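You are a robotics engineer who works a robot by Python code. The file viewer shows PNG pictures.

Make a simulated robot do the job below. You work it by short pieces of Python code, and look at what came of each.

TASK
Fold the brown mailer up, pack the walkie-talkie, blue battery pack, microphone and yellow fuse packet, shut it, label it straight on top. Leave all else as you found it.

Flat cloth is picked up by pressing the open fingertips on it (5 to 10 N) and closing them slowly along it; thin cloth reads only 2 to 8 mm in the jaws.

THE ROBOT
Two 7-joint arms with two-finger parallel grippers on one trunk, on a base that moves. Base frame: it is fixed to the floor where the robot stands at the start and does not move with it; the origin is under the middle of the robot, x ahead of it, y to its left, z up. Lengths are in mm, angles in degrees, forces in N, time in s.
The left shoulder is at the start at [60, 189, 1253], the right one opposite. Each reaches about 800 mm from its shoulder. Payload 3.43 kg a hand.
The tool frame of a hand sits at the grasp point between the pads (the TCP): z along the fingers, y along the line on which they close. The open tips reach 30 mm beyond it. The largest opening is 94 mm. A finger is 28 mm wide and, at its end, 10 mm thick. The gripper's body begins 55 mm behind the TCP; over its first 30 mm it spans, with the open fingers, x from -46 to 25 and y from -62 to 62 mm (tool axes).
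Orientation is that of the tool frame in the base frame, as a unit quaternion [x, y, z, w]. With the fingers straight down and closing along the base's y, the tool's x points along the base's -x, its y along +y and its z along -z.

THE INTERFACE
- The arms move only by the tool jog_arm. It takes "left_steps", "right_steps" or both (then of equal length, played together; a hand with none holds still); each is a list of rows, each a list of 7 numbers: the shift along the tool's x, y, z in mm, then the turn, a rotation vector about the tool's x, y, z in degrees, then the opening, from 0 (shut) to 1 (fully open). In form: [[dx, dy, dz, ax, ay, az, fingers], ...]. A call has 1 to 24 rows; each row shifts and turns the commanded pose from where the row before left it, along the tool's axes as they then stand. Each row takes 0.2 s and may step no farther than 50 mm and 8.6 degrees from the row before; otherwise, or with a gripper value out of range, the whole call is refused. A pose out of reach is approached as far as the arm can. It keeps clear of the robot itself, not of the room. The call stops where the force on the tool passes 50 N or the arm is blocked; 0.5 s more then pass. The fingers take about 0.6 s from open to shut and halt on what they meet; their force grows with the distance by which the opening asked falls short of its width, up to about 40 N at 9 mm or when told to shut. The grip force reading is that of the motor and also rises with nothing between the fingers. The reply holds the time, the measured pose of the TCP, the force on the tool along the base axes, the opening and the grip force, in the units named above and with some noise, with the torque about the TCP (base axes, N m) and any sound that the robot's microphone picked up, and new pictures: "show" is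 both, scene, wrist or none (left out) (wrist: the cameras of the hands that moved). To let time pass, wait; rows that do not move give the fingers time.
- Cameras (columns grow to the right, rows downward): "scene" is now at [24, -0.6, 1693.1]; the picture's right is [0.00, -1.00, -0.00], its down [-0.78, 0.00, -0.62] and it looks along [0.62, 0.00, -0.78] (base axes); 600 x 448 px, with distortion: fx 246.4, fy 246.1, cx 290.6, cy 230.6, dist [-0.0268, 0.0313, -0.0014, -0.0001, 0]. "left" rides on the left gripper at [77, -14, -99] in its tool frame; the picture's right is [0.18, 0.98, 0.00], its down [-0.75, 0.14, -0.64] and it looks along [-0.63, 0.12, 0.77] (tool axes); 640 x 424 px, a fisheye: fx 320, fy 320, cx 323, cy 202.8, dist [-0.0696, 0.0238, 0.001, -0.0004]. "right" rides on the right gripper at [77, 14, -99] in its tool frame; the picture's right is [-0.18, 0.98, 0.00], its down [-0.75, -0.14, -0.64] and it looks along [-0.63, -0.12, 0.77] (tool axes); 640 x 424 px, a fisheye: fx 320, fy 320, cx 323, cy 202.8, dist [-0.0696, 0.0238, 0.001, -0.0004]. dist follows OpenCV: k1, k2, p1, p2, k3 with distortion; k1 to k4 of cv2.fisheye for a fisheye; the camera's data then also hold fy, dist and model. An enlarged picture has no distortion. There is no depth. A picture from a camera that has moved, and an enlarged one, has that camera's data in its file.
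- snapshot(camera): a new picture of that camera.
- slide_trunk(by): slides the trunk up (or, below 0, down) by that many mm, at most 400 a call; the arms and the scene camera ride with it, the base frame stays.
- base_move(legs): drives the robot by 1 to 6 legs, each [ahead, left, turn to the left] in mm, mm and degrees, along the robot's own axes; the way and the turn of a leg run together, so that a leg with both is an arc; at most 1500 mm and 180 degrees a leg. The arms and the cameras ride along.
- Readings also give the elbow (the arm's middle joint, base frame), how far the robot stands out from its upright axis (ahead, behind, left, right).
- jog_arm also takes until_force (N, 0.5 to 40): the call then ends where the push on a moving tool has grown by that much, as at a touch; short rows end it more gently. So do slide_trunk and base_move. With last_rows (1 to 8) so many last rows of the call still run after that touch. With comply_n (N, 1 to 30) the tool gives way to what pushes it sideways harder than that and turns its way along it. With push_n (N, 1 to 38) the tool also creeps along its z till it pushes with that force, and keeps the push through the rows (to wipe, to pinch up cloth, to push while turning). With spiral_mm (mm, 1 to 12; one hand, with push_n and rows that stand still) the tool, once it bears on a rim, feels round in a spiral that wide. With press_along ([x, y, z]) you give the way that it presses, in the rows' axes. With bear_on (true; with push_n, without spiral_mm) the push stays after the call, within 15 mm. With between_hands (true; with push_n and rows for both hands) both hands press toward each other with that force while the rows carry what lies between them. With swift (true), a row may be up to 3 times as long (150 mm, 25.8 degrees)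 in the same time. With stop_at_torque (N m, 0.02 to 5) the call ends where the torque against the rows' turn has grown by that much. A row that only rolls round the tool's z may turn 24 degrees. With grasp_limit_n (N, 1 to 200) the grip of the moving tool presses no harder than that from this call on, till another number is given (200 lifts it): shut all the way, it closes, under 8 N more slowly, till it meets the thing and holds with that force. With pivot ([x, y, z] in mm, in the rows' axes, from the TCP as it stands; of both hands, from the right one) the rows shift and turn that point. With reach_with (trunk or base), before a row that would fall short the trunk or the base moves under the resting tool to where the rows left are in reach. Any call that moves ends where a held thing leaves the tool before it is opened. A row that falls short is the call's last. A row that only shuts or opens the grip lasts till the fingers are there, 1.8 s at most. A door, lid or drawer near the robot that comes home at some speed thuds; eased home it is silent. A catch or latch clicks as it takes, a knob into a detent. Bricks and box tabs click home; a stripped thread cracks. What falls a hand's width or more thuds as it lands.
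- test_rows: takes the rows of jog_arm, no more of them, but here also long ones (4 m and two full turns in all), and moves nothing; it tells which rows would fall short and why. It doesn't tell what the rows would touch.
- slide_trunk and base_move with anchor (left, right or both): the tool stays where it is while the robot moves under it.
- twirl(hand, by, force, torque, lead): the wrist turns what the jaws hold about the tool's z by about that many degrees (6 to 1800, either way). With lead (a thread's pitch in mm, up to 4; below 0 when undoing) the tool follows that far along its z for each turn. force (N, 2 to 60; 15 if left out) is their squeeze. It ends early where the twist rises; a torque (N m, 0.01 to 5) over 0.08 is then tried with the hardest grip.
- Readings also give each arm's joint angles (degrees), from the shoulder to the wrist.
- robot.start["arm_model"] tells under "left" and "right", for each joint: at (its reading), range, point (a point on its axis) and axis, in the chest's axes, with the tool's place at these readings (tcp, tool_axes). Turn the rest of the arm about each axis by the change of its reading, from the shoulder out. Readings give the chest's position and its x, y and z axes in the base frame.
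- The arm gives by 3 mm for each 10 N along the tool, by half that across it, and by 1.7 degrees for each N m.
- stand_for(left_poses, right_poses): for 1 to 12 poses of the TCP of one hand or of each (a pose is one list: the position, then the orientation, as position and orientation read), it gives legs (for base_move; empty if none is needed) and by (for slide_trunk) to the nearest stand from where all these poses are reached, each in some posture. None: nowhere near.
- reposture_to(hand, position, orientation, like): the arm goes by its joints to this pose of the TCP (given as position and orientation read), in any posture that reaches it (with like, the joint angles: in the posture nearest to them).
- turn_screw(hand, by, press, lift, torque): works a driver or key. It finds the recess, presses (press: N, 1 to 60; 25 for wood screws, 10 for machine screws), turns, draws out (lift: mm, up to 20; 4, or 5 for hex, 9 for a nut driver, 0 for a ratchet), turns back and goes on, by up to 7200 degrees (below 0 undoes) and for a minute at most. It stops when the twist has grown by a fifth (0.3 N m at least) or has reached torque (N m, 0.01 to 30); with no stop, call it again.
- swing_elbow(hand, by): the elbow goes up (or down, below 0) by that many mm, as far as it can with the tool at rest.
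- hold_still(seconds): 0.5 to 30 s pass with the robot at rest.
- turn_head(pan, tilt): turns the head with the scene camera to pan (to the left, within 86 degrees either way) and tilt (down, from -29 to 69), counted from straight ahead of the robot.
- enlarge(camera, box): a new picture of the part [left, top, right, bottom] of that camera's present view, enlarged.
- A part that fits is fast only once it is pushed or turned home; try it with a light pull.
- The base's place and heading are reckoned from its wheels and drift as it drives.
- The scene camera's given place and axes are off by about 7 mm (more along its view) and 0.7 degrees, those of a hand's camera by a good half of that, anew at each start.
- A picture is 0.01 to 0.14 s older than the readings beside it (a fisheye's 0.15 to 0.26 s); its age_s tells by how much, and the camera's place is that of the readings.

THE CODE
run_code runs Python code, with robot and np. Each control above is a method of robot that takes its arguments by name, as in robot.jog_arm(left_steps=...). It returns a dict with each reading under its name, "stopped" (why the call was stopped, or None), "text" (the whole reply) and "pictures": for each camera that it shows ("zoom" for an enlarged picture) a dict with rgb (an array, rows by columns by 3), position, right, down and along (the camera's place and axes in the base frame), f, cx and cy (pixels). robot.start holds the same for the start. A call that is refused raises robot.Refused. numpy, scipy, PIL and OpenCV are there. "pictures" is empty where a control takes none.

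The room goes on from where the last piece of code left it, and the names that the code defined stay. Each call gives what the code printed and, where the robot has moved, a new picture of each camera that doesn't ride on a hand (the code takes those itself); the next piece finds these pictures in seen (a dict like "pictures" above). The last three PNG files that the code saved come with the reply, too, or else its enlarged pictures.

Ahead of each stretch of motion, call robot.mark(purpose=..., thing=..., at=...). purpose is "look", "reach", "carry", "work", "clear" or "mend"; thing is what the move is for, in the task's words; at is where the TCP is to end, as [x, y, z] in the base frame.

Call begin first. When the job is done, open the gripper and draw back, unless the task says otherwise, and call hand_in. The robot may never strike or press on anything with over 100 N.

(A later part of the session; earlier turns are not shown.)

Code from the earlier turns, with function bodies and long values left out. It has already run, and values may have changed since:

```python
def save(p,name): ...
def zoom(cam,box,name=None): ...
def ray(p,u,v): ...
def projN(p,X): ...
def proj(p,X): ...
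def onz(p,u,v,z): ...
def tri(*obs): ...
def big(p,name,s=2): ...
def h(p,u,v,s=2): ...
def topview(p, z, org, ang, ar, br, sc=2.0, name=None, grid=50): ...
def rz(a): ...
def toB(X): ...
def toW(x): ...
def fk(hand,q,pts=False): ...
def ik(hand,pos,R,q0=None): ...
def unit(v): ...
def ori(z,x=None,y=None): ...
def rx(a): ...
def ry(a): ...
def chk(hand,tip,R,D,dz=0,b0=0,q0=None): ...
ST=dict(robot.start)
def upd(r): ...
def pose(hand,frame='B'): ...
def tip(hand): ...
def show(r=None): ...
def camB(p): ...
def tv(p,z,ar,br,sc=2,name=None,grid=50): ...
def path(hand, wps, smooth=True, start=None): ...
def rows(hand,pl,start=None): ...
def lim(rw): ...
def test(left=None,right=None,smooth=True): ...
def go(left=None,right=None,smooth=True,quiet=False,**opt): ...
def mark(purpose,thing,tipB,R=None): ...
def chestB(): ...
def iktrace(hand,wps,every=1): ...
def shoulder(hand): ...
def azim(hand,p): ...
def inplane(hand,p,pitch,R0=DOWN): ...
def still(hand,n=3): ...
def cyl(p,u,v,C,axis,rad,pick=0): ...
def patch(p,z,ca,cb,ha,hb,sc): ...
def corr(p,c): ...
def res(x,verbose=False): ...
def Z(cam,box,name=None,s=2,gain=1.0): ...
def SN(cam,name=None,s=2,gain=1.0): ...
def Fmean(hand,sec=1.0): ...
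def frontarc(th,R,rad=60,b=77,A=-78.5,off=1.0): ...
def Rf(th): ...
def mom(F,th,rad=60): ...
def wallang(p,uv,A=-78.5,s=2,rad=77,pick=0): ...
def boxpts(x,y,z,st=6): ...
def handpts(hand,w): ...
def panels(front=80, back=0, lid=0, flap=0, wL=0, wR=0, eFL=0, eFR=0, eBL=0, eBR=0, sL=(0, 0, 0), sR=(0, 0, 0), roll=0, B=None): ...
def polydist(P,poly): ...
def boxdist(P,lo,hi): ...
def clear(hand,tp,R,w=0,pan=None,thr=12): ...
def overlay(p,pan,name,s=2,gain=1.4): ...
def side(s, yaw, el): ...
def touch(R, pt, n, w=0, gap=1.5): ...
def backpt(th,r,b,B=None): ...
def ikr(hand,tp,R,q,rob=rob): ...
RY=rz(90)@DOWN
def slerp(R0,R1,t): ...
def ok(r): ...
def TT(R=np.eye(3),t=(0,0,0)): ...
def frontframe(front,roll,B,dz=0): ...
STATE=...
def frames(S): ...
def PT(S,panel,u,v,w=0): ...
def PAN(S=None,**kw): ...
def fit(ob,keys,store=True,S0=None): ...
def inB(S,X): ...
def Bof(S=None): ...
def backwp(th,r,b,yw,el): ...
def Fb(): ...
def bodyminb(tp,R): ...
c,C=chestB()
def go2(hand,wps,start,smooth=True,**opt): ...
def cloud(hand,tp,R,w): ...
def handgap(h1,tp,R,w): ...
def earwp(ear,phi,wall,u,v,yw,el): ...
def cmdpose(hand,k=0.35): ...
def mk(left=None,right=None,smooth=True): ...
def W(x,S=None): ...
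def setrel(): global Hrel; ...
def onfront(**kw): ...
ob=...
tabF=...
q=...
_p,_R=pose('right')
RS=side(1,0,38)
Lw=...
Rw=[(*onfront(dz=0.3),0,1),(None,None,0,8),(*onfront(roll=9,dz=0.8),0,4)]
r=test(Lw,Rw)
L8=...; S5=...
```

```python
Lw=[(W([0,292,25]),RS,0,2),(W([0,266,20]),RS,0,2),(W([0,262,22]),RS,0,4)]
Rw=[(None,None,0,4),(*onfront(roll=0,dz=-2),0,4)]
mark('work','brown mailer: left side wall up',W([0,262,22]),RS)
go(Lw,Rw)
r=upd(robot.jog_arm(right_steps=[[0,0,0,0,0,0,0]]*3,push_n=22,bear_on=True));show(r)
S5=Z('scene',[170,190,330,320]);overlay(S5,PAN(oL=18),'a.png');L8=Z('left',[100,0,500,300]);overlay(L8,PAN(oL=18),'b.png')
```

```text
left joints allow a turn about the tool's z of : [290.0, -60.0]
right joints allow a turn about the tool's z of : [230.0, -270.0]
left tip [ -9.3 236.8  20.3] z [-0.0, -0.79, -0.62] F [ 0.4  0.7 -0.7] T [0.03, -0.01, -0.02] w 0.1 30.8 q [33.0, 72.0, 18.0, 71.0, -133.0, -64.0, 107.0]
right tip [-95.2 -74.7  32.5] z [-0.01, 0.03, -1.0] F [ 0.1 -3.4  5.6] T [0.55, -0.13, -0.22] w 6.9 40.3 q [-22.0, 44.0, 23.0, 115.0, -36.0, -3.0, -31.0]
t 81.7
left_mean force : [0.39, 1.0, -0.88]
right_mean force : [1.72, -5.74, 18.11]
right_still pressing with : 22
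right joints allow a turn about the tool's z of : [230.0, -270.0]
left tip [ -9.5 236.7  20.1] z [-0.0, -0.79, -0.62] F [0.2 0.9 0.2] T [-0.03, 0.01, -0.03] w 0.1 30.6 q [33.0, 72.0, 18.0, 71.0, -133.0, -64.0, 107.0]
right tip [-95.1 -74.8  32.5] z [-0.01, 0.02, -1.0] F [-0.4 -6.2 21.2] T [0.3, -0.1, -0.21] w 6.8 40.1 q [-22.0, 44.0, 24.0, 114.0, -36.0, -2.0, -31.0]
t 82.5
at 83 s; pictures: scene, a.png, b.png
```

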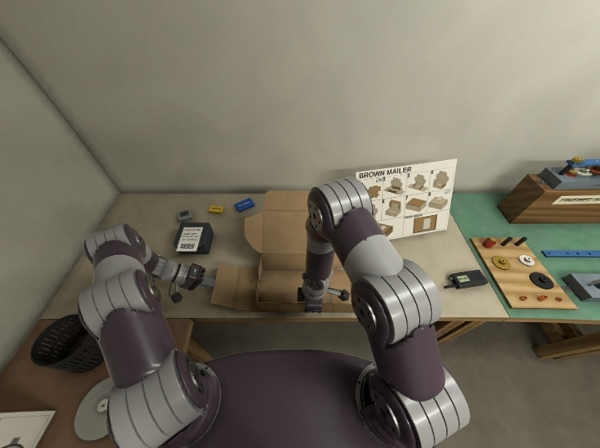

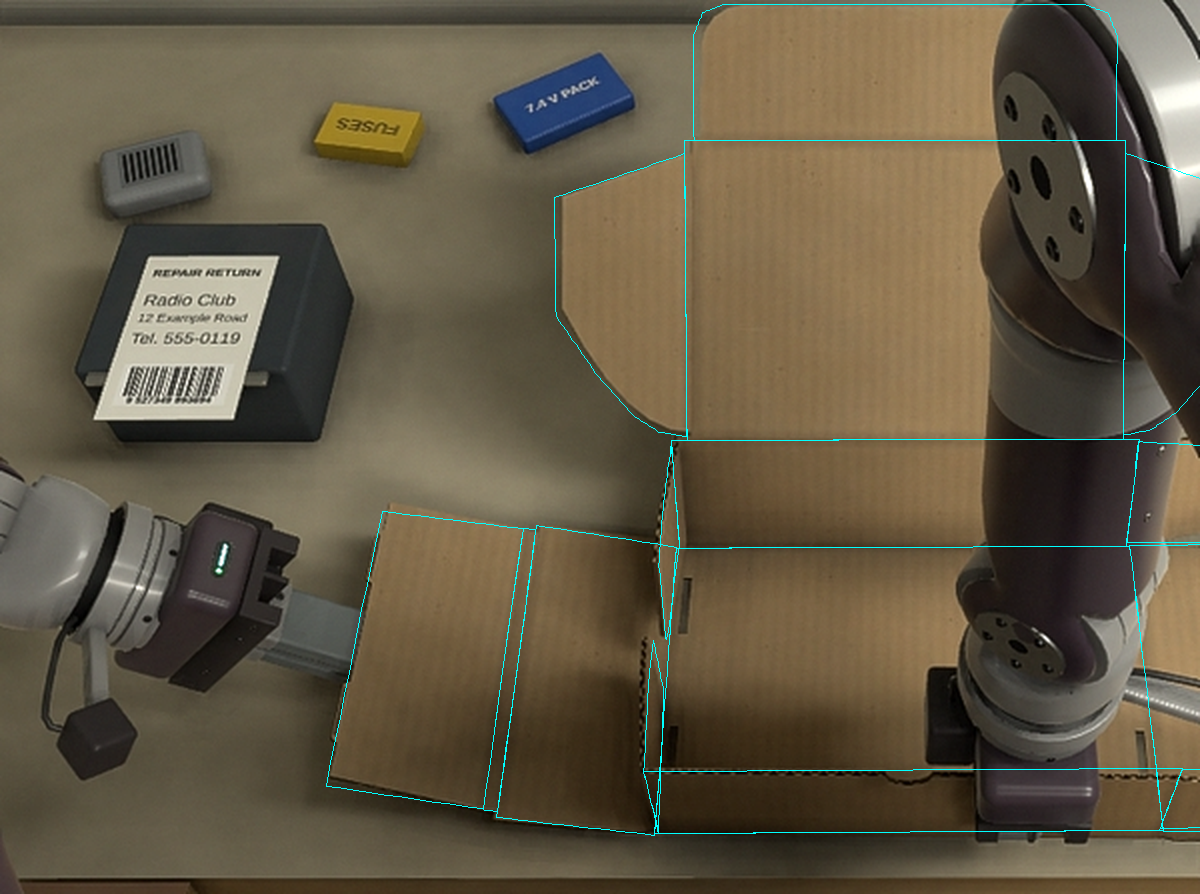

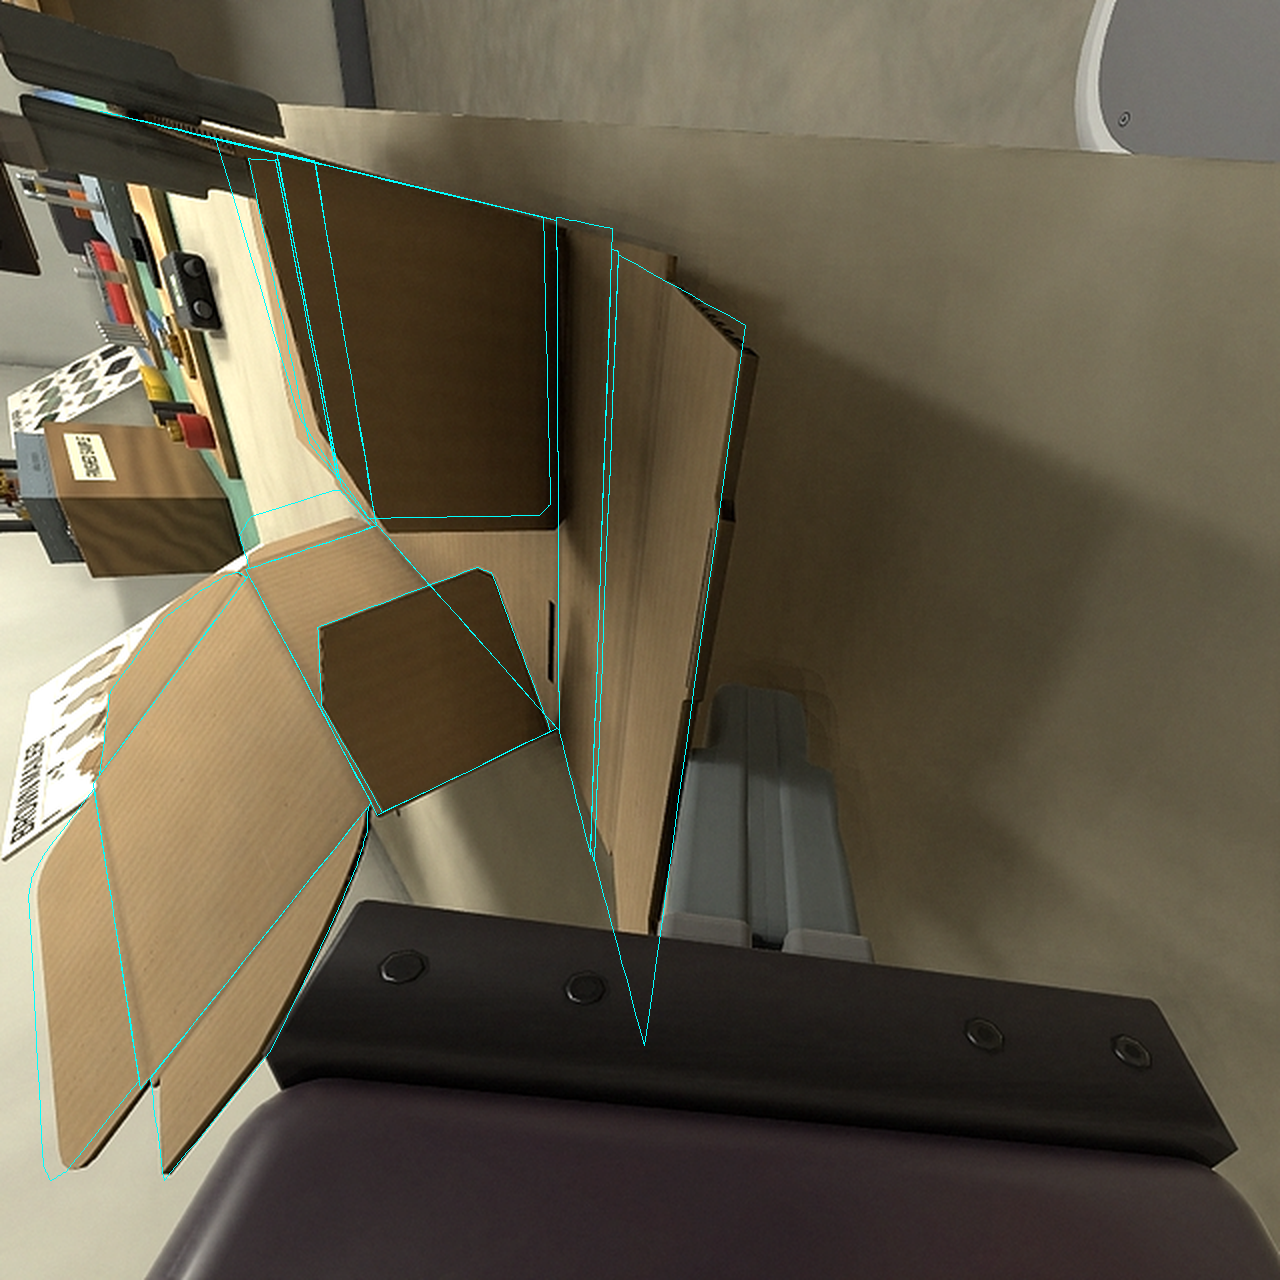

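```python
STATE.update(a=-10.5,b=-27,eFL=83,back=73)
def RSW(s,t,p): return rz(STATE['yaw'])@ry(-p)@side(s,0,90-t)
def sidewp(s,th,phi,t,p,w,L=50,a=0,wouter=None):
    n='L' if s>0 else 'R';S=dict(STATE,**{'o'+n:th,'r'+n:phi/2,'i'+n:phi/2});M=frames(S)['in'+n];R=RSW(s,t,p)
    pt=(M@np.array([a,s*L,0,1.]))[:3];nn=M[:3,2]
    def place(w):
        cs=np.array([[sx*13.5,-s*(w/2+d),0] for sx in(1,-1) for d in(0,8)])@R.T;k=cs@nn
        wt=np.exp((k-k.max())/1.5);cc=(cs*wt[:,None]).sum(0)/wt.sum()
        ax=M[:3,0];cc=cc-ax*(cc@ax);cc=cc+nn*(k.max()-cc@nn)
        return pt-1.5*nn-cc
    if wouter is not None:
        for i in range(8):
            o=inB(STATE,place(w)+R@np.array([0,s*w/2,0]));w+=wouter-s*o[1]
    return place(w),R,w
def sideS(s,th,phi): n='L' if s>0 else 'R';return {'o'+n:th,'r'+n:phi/2,'i'+n:phi/2}
tabS=[(24,16,52,0,0),(42,24,52,3,0),(60,33,50,8,0),(75,42,42,14,30),(86,52,30,19,72),(90,68,20,22,75)]
tabS2=[(90,90,10,22,66,50,0,133),(90,115,2,22,60,50,0,131.5),(90,140,0,22,45,50,0,131),(90,160,0,22,30,50,0,130.5)]
q=np.array(ST['left_joint angles']);print(inB(STATE,tip('left')))
for t in tabS+tabS2:
    tp,R,w=sidewp(1,*t);q,e=ik('left',C.T@(tp-30*R[:,2]-c),C.T@R,q)
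    print(t[:2],inB(STATE,tp),round(w),q,round(e),handgap('left',tp,R,w),clear('left',tp,R,w,PAN(**sideS(1,*t[:2])),thr=8))
```

```text
[  1.  263.7  19.6]
(24, 16) [  0.2 248.8  63.1] 0 [  31.6   63.3   19.2   79.1 -131.3  -63.   107.6] 0 256 {'tip/inL': -1, 'finger/inL': -1}
(42, 24) [  0.3 216.   99.3] 0 [  28.1   53.9   22.    87.9 -125.3  -60.3  103. ] 0 220 {'tip/inL': -1, 'finger/inL': 3}
(60, 33) [  0.4 171.5 121.3] 0 [  22.2   44.6   26.4   96.3 -114.8  -54.8   94.6] 0 176 {'tip/inL': -1}
(75, 42) [  0.3 141.6 118.4] 30 [ 15.2  35.5  33.4 102.2 -99.4 -44.5  82.3] 0 135 {'tip/inL': -1}
(86, 52) [  0.3 130.  105.7] 72 [  6.7  24.8  44.9 103.2 -77.5 -32.8  67.6] 0 103 {'tip/inL': -1}
(90, 68) [  0.3 116.5  97.8] 75 [ -3.3  14.2  58.3  98.5 -54.4 -23.2  55.2] 0 84 {'tip/inL': 0}
(90, 90) [  0.3 103.6  86.6] 60 [-14.1   1.4  78.4  82.7 -36.9  -7.5  49.6] 0 64 {'tip/outL': 5, 'tip/rimL': 5, 'tip/inL': 0}
(90, 115) [  0.2 103.6  68.3] 56 [-20.4  22.   53.1  97.9  21.7 -15.4  -2.2] 0 52 {'tip/eFL': 0, 'tip/outL': 3, 'tip/rimL': 3, 'tip/inL': 0, 'finger/outL': 4, 'finger/rimL': 4}
(90, 140) [  0.1 109.1  50.1] 44 [-20.9  26.6  52.1  96.6  26.2 -17.7  -5.7] 0 47 {'tip/eFL': 0, 'tip/eBL': 6, 'tip/outL': 2, 'tip/rimL': 5, 'tip/inL': 0, 'finger/eFL': 0, 'finger/outL': 3, 'finger/rimL': 3}
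(90, 160) [  0.1 116.   39.1] 29 [-19.6  27.9  53.7  94.8  23.2 -18.7  -4. ] 0 55 {'tip/eFL': 0, 'tip/eBL': 4, 'tip/outL': 2, 'tip/inL': 0, 'finger/eFL': -1, 'finger/outL': 2, 'finger/rimL': 2, 'finger/inL': 7}
at 83 s; pictures: none, as the robot has not moved
```

```python
tabS=[(24,16,52,0,0,50,0),(42,24,52,4,0,50,0),(60,33,50,11,0,50,2),(75,42,42,19,30,50,4),(86,52,30,26,70,50,6),(90,66,21,30,75,50,8)]
def swps(s,tab,ns):
    out=[]
    for t,n in zip(tab,ns):
        tp,R,w=sidewp(s,*t);out.append((tp,R,w/94,n))
    return out
Lw=swps(1,tabS,(3,3,3,3,3,3))+[(None,None,None,2)]
r=test(Lw)
if ok(r):
    mark('work','brown mailer: left side wall up and over',*Lw[-2][:2])
    go(Lw)
    S5=Z('scene',[200,220,330,330]);overlay(S5,PAN(**sideS(1,90,66)),'a.png');L8=Z('left',[100,0,500,300]);overlay(L8,PAN(**sideS(1,90,66)),'b.png')
    R9=Z('right',[40,100,330,380]);overlay(R9,PAN(**sideS(1,90,66)),'c.png')
```

```text
{'left_steps': (20, (np.float64(18.5), np.float64(4.6)))}
every row is in reach
left_mean force : [-0.98, 2.28, 1.83]
right_mean force : [1.0, -3.38, 22.14]
right_still pressing with : 22
left joints allow a turn about the tool's z of : [230.0, -140.0]
left tip [ -2.5  89.5 102.7] z [0.47, -0.35, -0.81] F [-1.1  2.5  1.7] T [-0.05, 0.07, -0.09] w 77.4 0.0 q [-3.0, 16.0, 58.0, 103.0, -38.0, -33.0, 35.0]
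right tip [-95.3 -75.2  32. ] z [-0.01, 0.01, -1.0] F [-1.2 -3.1 24.8] T [0.25, -0.12, -0.02] w 6.8 39.9 q [-23.0, 44.0, 24.0, 113.0, -35.0, -1.0, -31.0]
t 87.1
at 87 s; pictures: scene, a.png, b.png, c.png
```

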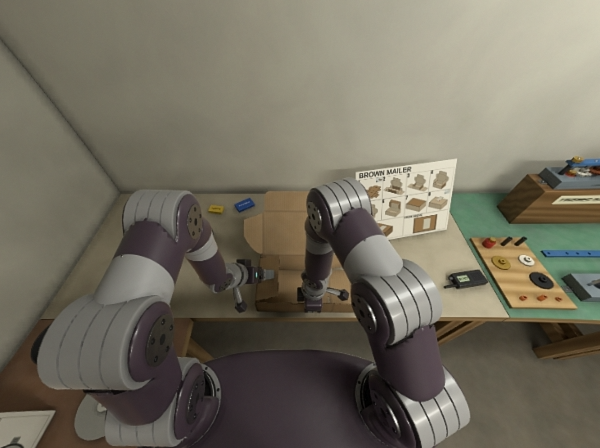

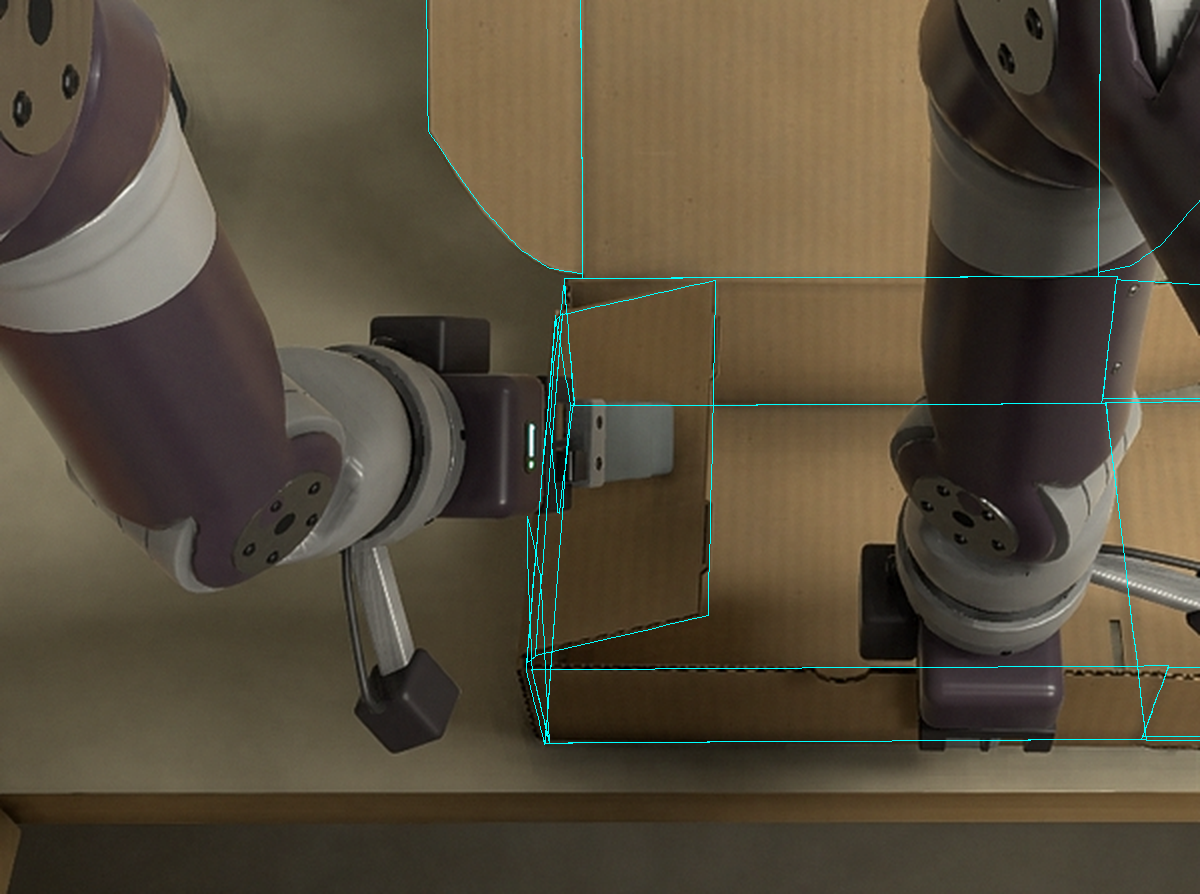

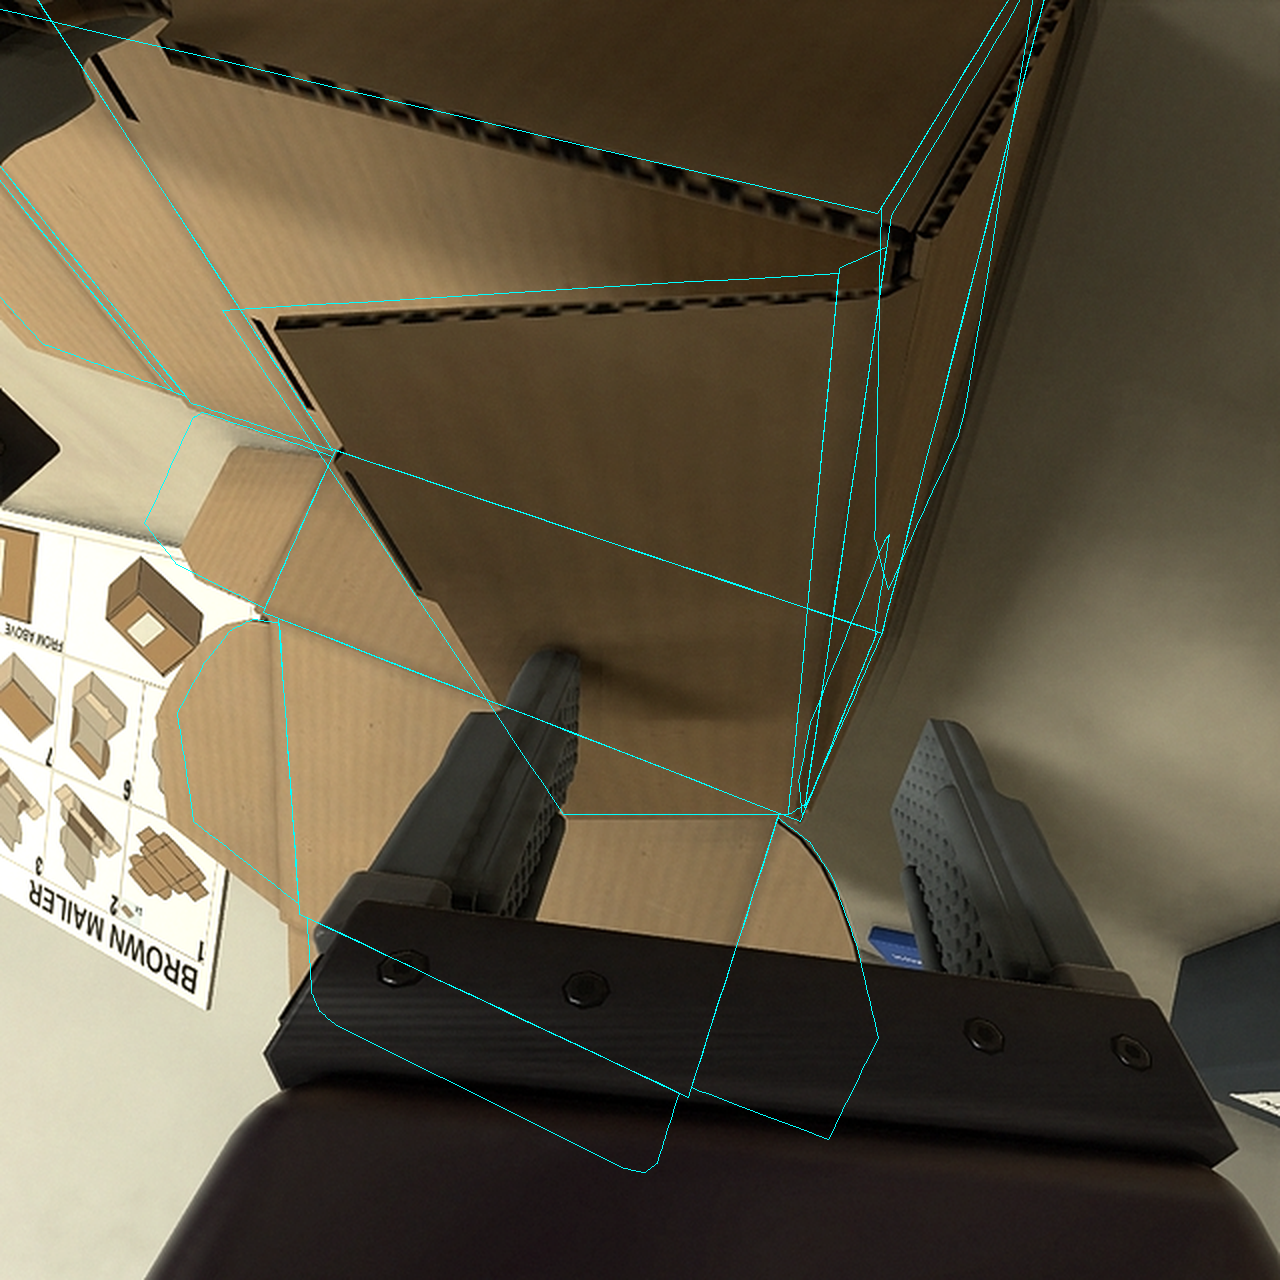

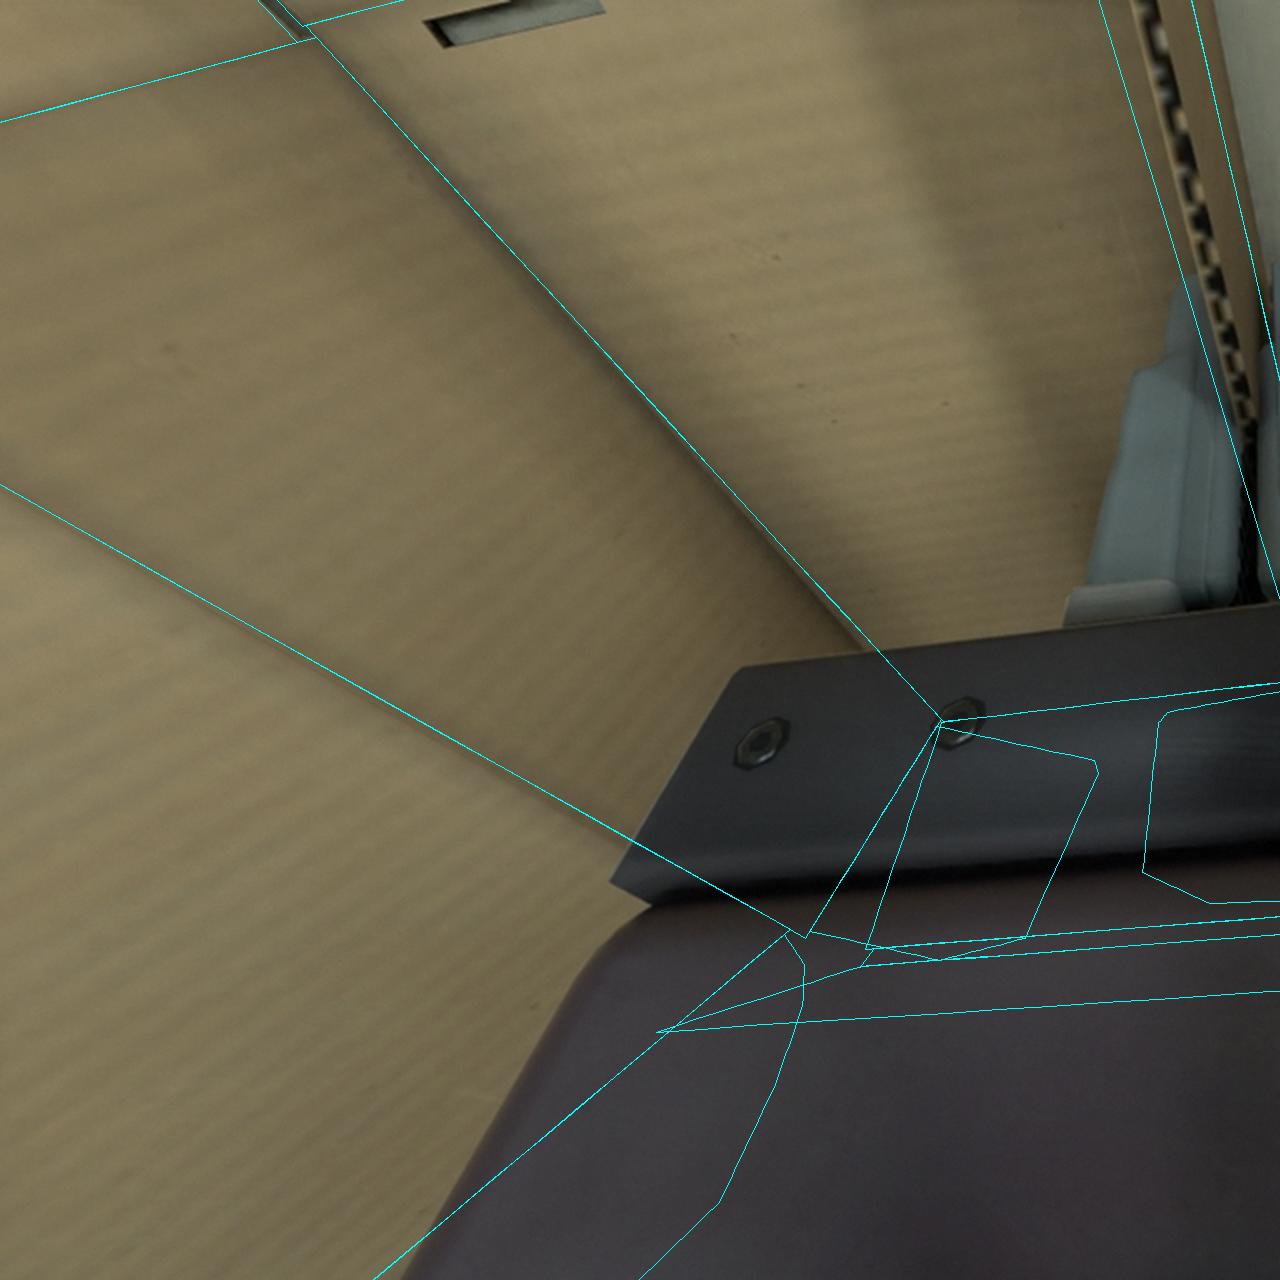

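```python
STATE.update(b=-26)
tabS2=[(90,90,10,30,66,50,8,134),(90,118,2,30,60,50,8,132)]
Lw=swps(1,tabS2,(4,4))+[(None,None,None,2)]
r=test(Lw)
if ok(r):
    mark('work','brown mailer: left inner wall down',*Lw[-2][:2])
    go(Lw)
    S5=Z('scene',[200,220,330,330],'a.png',gain=1.4);L8=Z('left',[100,0,500,300]);overlay(L8,PAN(**sideS(1,90,118)),'b.png')
```

```text
{'left_steps': (10, (np.float64(6.9), np.float64(2.7)))}
every row is in reach
left_mean force : [-2.32, 0.34, 13.33]
right_mean force : [1.52, -1.65, 20.94]
right_still pressing with : 22
left joints allow a turn about the tool's z of : [170.0, -190.0]
left tip [-2.6 75.8 71.4] z [0.5, -0.04, -0.87] F [-1.6 -1.   9.9] T [-0.29, 0.02, -0.07] w 55.7 0.4 q [-21.0, 16.0, 64.0, 95.0, 19.0, -25.0, 1.0]
right tip [-94.7 -75.8  31.1] z [-0.0, 0.01, -1.0] F [ 1.2 -1.3 20.5] T [0.48, -0.1, -0.02] w 6.8 40.2 q [-23.0, 44.0, 23.0, 114.0, -35.0, -1.0, -31.0]
t 89.7
at 90 s; pictures: scene, a.png, b.png
```

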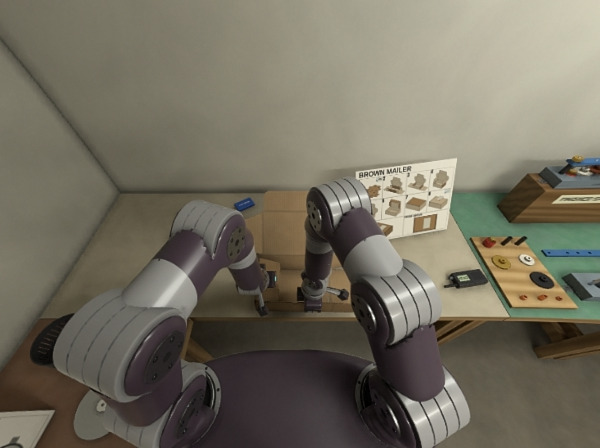

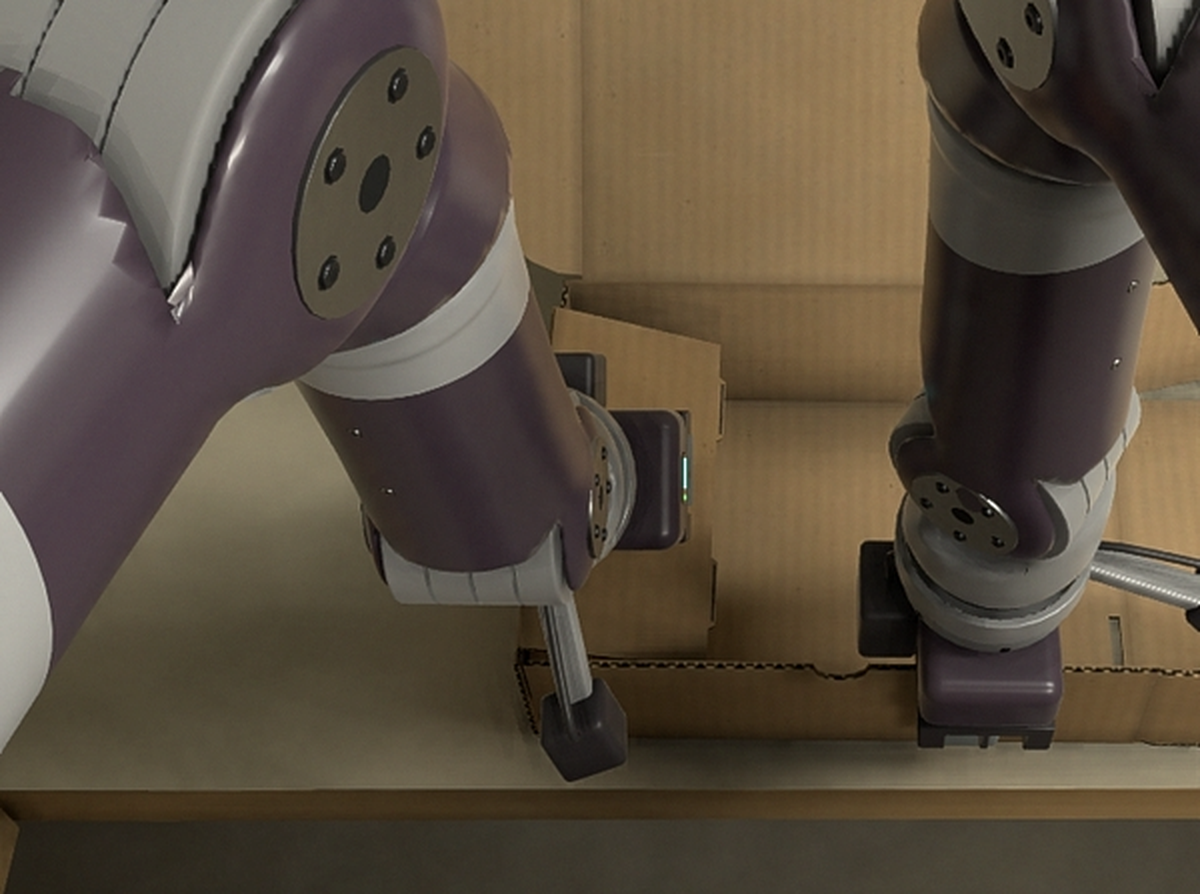

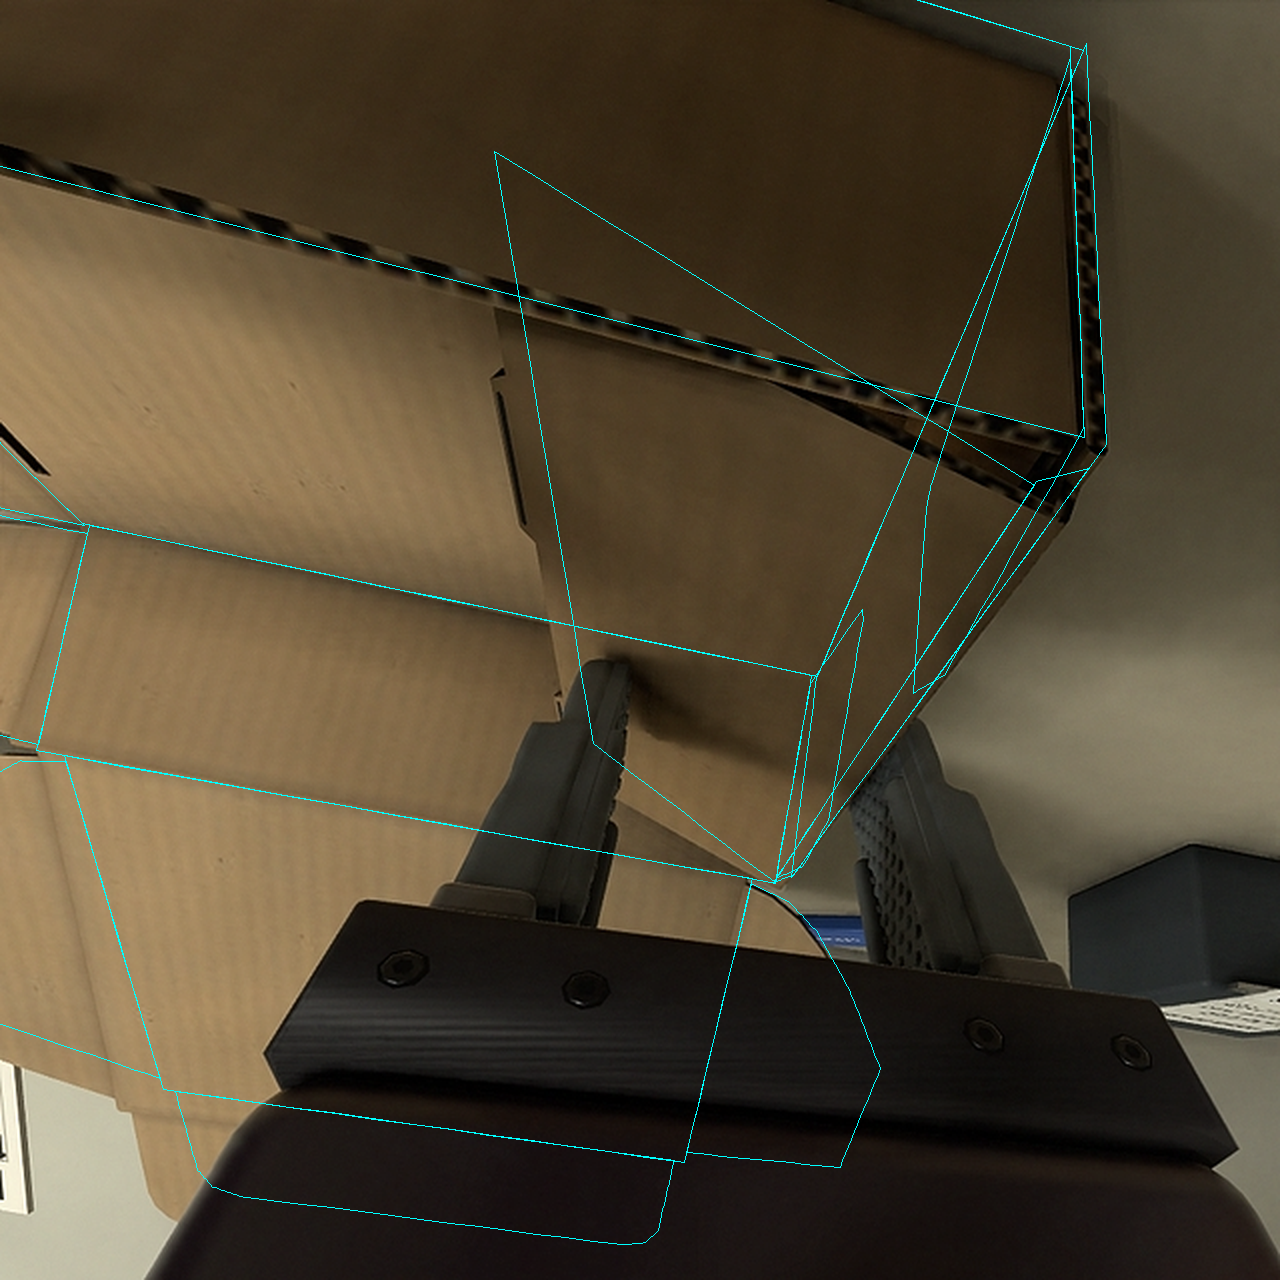

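```python
STATE.update(a=-10,b=-26.5,eBR=-20,eFR=0,back=74,**sideS(1,90,112))
def fingerpts(w=0): 
    return np.vstack([np.array([[sx*13.5,sy*(w/2+8),0] for sx in(1,-1) for sy in(1,-1)]),np.array([[sx*13.5,sy*(w/2+16),-z] for sx in(1,-1) for sy in(1,-1) for z in(22,38)])])
def earv(ear,phi,wall,u,v,t):
    s=1 if ear[-1]=='L' else -1;key='back' if ear[1]=='B' else 'front'
    M=frames(dict(STATE,**{ear:phi,key:wall}))[ear];R=rz(STATE['yaw'])@rx(t)@RY
    pt=(M@np.array([u if key=='back' else -u,s*v,0,1.]))[:3];n=M[:3,2]
    k=(fingerpts()@R.T@n).max();return pt-n*(k+1.5),R
print(np.round((rx(30)@RY)[:,2],2))
q=np.array(ST['right_joint angles'])
tabFR=[(-10,80,32,56,0),(20,88,32,54,0),(45,88,32,53,0),(70,86,32,53,0),(95,84,32,54,0),(120,82,32,55,0),(143,80,32,57,0),(163,78,32,58,0)]
for t in tabFR:
    tp,R=earv('eFR',*t);q,e=ik('right',C.T@(tp-30*R[:,2]-c),C.T@R,q)
    print(t[0],inB(STATE,tp),q,round(e),handgap('right',tp,R,0),clear('right',tp,R,0,PAN(eFR=t[0],front=t[1]),thr=8))
tabBR=[(-28,74,30,58,34),(0,74,28,56,32),(30,74,28,54,26),(60,74,28,53,16),(90,74,28,54,6),(118,74,28,55,0),(142,74,28,57,0),(164,74,28,58,0)]
for t in tabBR:
    tp,R=earv('eBR',*t);q,e=ik('right',C.T@(tp-30*R[:,2]-c),C.T@R,q)
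    print(t[0],inB(STATE,tp),q,round(e),handgap('right',tp,R,0),clear('right',tp,R,0,PAN(eBR=t[0],eFR=85,front=78),thr=12))
```

```text
[ 0.   0.5 -0.9]
-10 [-121.3 -176.4   25.1] [  2.6  41.5  30.4 121.5  -0.3 -13.4 -92.2] 0 174 {'finger/eFR': 0}
20 [ -84.9 -184.2   31.4] [  3.9  42.3  26.4 117.1  -0.7  -5.7 -93. ] 0 183 {'tip/eFR': 6, 'finger/eFR': -1}
45 [ -61.4 -179.8   32.2] [  2.8  44.2  23.2 114.1  -2.7  -1.6 -90. ] 0 180 {'tip/eFR': 4, 'finger/eFR': -1}
70 [ -40.8 -163.5   34.5] [ -0.3  45.2  21.7 110.7   1.8   2.4 -91.3] 0 163 {'tip/eFR': 2, 'finger/eFR': -1}
95 [ -29.6 -137.4   37.4] [ -4.8  45.8  20.4 108.9   0.9   4.8 -85.9] 0 137 {'tip/eFR': 0, 'finger/eFR': -1}
120 [ -28.7 -115.5   39.6] [ -8.6  45.8  19.9 108.6   0.8   5.7 -82.1] 0 115 {'tip/eFR': 1, 'finger/eFR': -1}
143 [-37.7 -91.9  40.3] [-12.9  45.3  20.2 109.5   0.9   4.9 -77.9] 0 92 {'tip/eFR': 2, 'finger/eFR': -1}
163 [-56.1 -75.1  38.4] [-16.6  44.6  21.4 111.7   1.8   2.3 -75.1] 0 75 {'tip/eFR': 1, 'finger/eFR': -1}
-28 [ 146.5 -159.8   11.6] [  13.8   88.7  -12.3   66.6   42.3   53.  -134.2] 9 250 {'tip/table': 5, 'finger/eBR': -1, 'body/wR': -1}
0 [ 115.8 -181.6   18.2] [  16.6   83.8  -10.8   74.3   41.1   50.8 -138.1] 0 256 {'tip/eBR': 9, 'finger/eBR': -1, 'body/wR': 11}
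30 [  81.8 -183.7   28.1] [  15.4   74.3   -7.7   88.7   41.4   39.9 -141. ] 0 241 {'tip/eBR': 5, 'finger/eBR': -1}
60 [  54.  -168.6   36.2] [   9.4   66.1   -5.3  101.    38.4   26.1 -135.1] 0 202 {'tip/eBR': 0, 'finger/eBR': -1}
90 [  37.2 -140.8   41.3] [   0.    62.2   -5.2  107.9   22.3   16.2 -111.4] 0 155 {'tip/eBR': 0, 'finger/eBR': 2}
118 [  34.4 -115.9   42.4] [ -7.1  61.9  -5.3 108.1   0.3  15.3 -83. ] 0 119 {'tip/eBR': 0, 'finger/eBR': -1}
142 [ 42.4 -91.5  40.3] [-10.4  63.5  -6.1 105.2   0.3  17.3 -79.7] 0 98 {'tip/eBR': 0, 'finger/eBR': -1}
164 [ 60.6 -73.9  35.1] [-12.2  66.7  -7.4  99.7   0.2  21.1 -77.8] 0 91 {'tip/eBR': 0, 'finger/eBR': -1}
at 90 s; pictures: none, as the robot has not moved
```

```python
pan=PAN(eBR=-20,eFR=85,front=78,wR=0)
for t,p in[(32,0),(38,0),(38,8),(42,10),(45,5)]:
  for tb in[(143,-186,26),(146,-184,24)]:
    R=ry(-p)@rx(t)@RY;tp=W(tb);q2,e=ik('right',C.T@(tp-30*R[:,2]-c),C.T@R,[14,85,-10,70,42,50,-134])
    print(t,p,tb,q2,round(e),clear('right',tp,R,0,pan,thr=16))
```

```text
32 0 (143, -186, 26) [  16.    85.9  -12.3   68.7   39.2   53.  -133.9] 9 {'tip/eBR': 9, 'finger/eBR': 2, 'body/wR': 6}
32 0 (146, -184, 24) [  15.6   86.5  -12.3   67.9   39.3   53.  -133.4] 10 {'tip/eBR': 13, 'finger/eBR': 5, 'body/wR': 4}
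38 0 (143, -186, 26) [  17.5   86.   -12.3   71.8   45.5   53.  -140.4] 25 {'tip/eBR': 9, 'finger/eBR': 3}
38 0 (146, -184, 24) [  17.2   86.6  -12.3   70.9   45.5   53.  -139.9] 26 {'tip/eBR': 13, 'finger/eBR': 5, 'body/wR': 15}
38 8 (143, -186, 26) [  19.1   86.7  -12.3   71.8   50.4   53.  -149.7] 4 {'tip/eBR': 7, 'finger/eBR': -1}
38 8 (146, -184, 24) [  18.7   87.2  -12.3   70.8   50.4   53.  -149.2] 4 {'tip/table': 15, 'tip/eBR': 11, 'finger/eBR': 2, 'body/wR': 14}
42 10 (143, -186, 26) [  20.1   86.8  -12.3   74.3   55.6   53.  -156.6] 14 {'tip/eBR': 6, 'finger/eBR': 0}
42 10 (146, -184, 24) [  19.8   87.4  -12.3   73.3   55.6   53.  -156. ] 14 {'tip/table': 14, 'tip/eBR': 10, 'finger/eBR': 1}
45 5 (143, -186, 26) [  19.6   86.5  -12.3   75.3   54.8   53.  -152.9] 36 {'tip/eBR': 7, 'finger/eBR': 1}
45 5 (146, -184, 24) [  19.3   87.1  -12.3   74.5   54.9   53.  -152.4] 36 {'tip/table': 14, 'tip/eBR': 11, 'finger/eBR': 3}
at 90 s; pictures: none, as the robot has not moved
```

```python
Rw=[(W([-84,-52,33]),RY,0.5,2),(W([-89,-130,33]),RY,0.55,2),(W([-92,-224,32]),RY,0.45,3),(W([-116,-212,29]),RY,0,2)]
Rw+=[(*earv('eFR',*t),0,n) for t,n in zip(tabFR[:7],(2,2,2,2,2,2,2))]
Rw2=[(*earv('eFR',*tabFR[7]),0,2),(None,None,None,5)]
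Rw[-1]=(*earv('eFR',*tabFR[6]),0,1);Rw.append((*earv('eFR',*tabFR[7]),0,2))
r=test(None,Rw)
if ok(r):
    mark('work','brown mailer: right front ear in',*earv('eFR',*tabFR[7]))
    go(None,Rw)
    print(Fmean('right',1.0))
    S5=Z('scene',[220,220,380,330]);overlay(S5,PAN(eFR=163,front=78),'a.png');L8=Z('left',[100,0,500,300],'b.png',gain=1.4)
    R9=Z('right',[100,0,560,300]);overlay(R9,PAN(eFR=163,front=78),'c.png')
```

```text
{'right_steps': (24, (np.float64(47.1), np.float64(0.5)))}
every row is in reach
right joints allow a turn about the tool's z of : [330.0, -100.0]
left tip [-2.  77.2 68.1] z [0.5, -0.04, -0.87] F [-0.3  0.6  1.3] T [0.0, -0.03, -0.03] w 55.6 0.7 q [-21.0, 16.0, 63.0, 95.0, 20.0, -25.0, -0.0]
right tip [-65.5 -99.1  38.8] z [-0.01, 0.0, -1.0] F [-0.3 -1.3 -0.4] T [-0.01, 0.01, -0.05] w 0.0 31.2 q [-17.0, 41.0, 26.0, 109.0, 3.0, 5.0, -76.0]
t 96.9
[ 0.3 -0.6 -0.2]
at 98 s; pictures: scene, a.png, b.png, c.png
```

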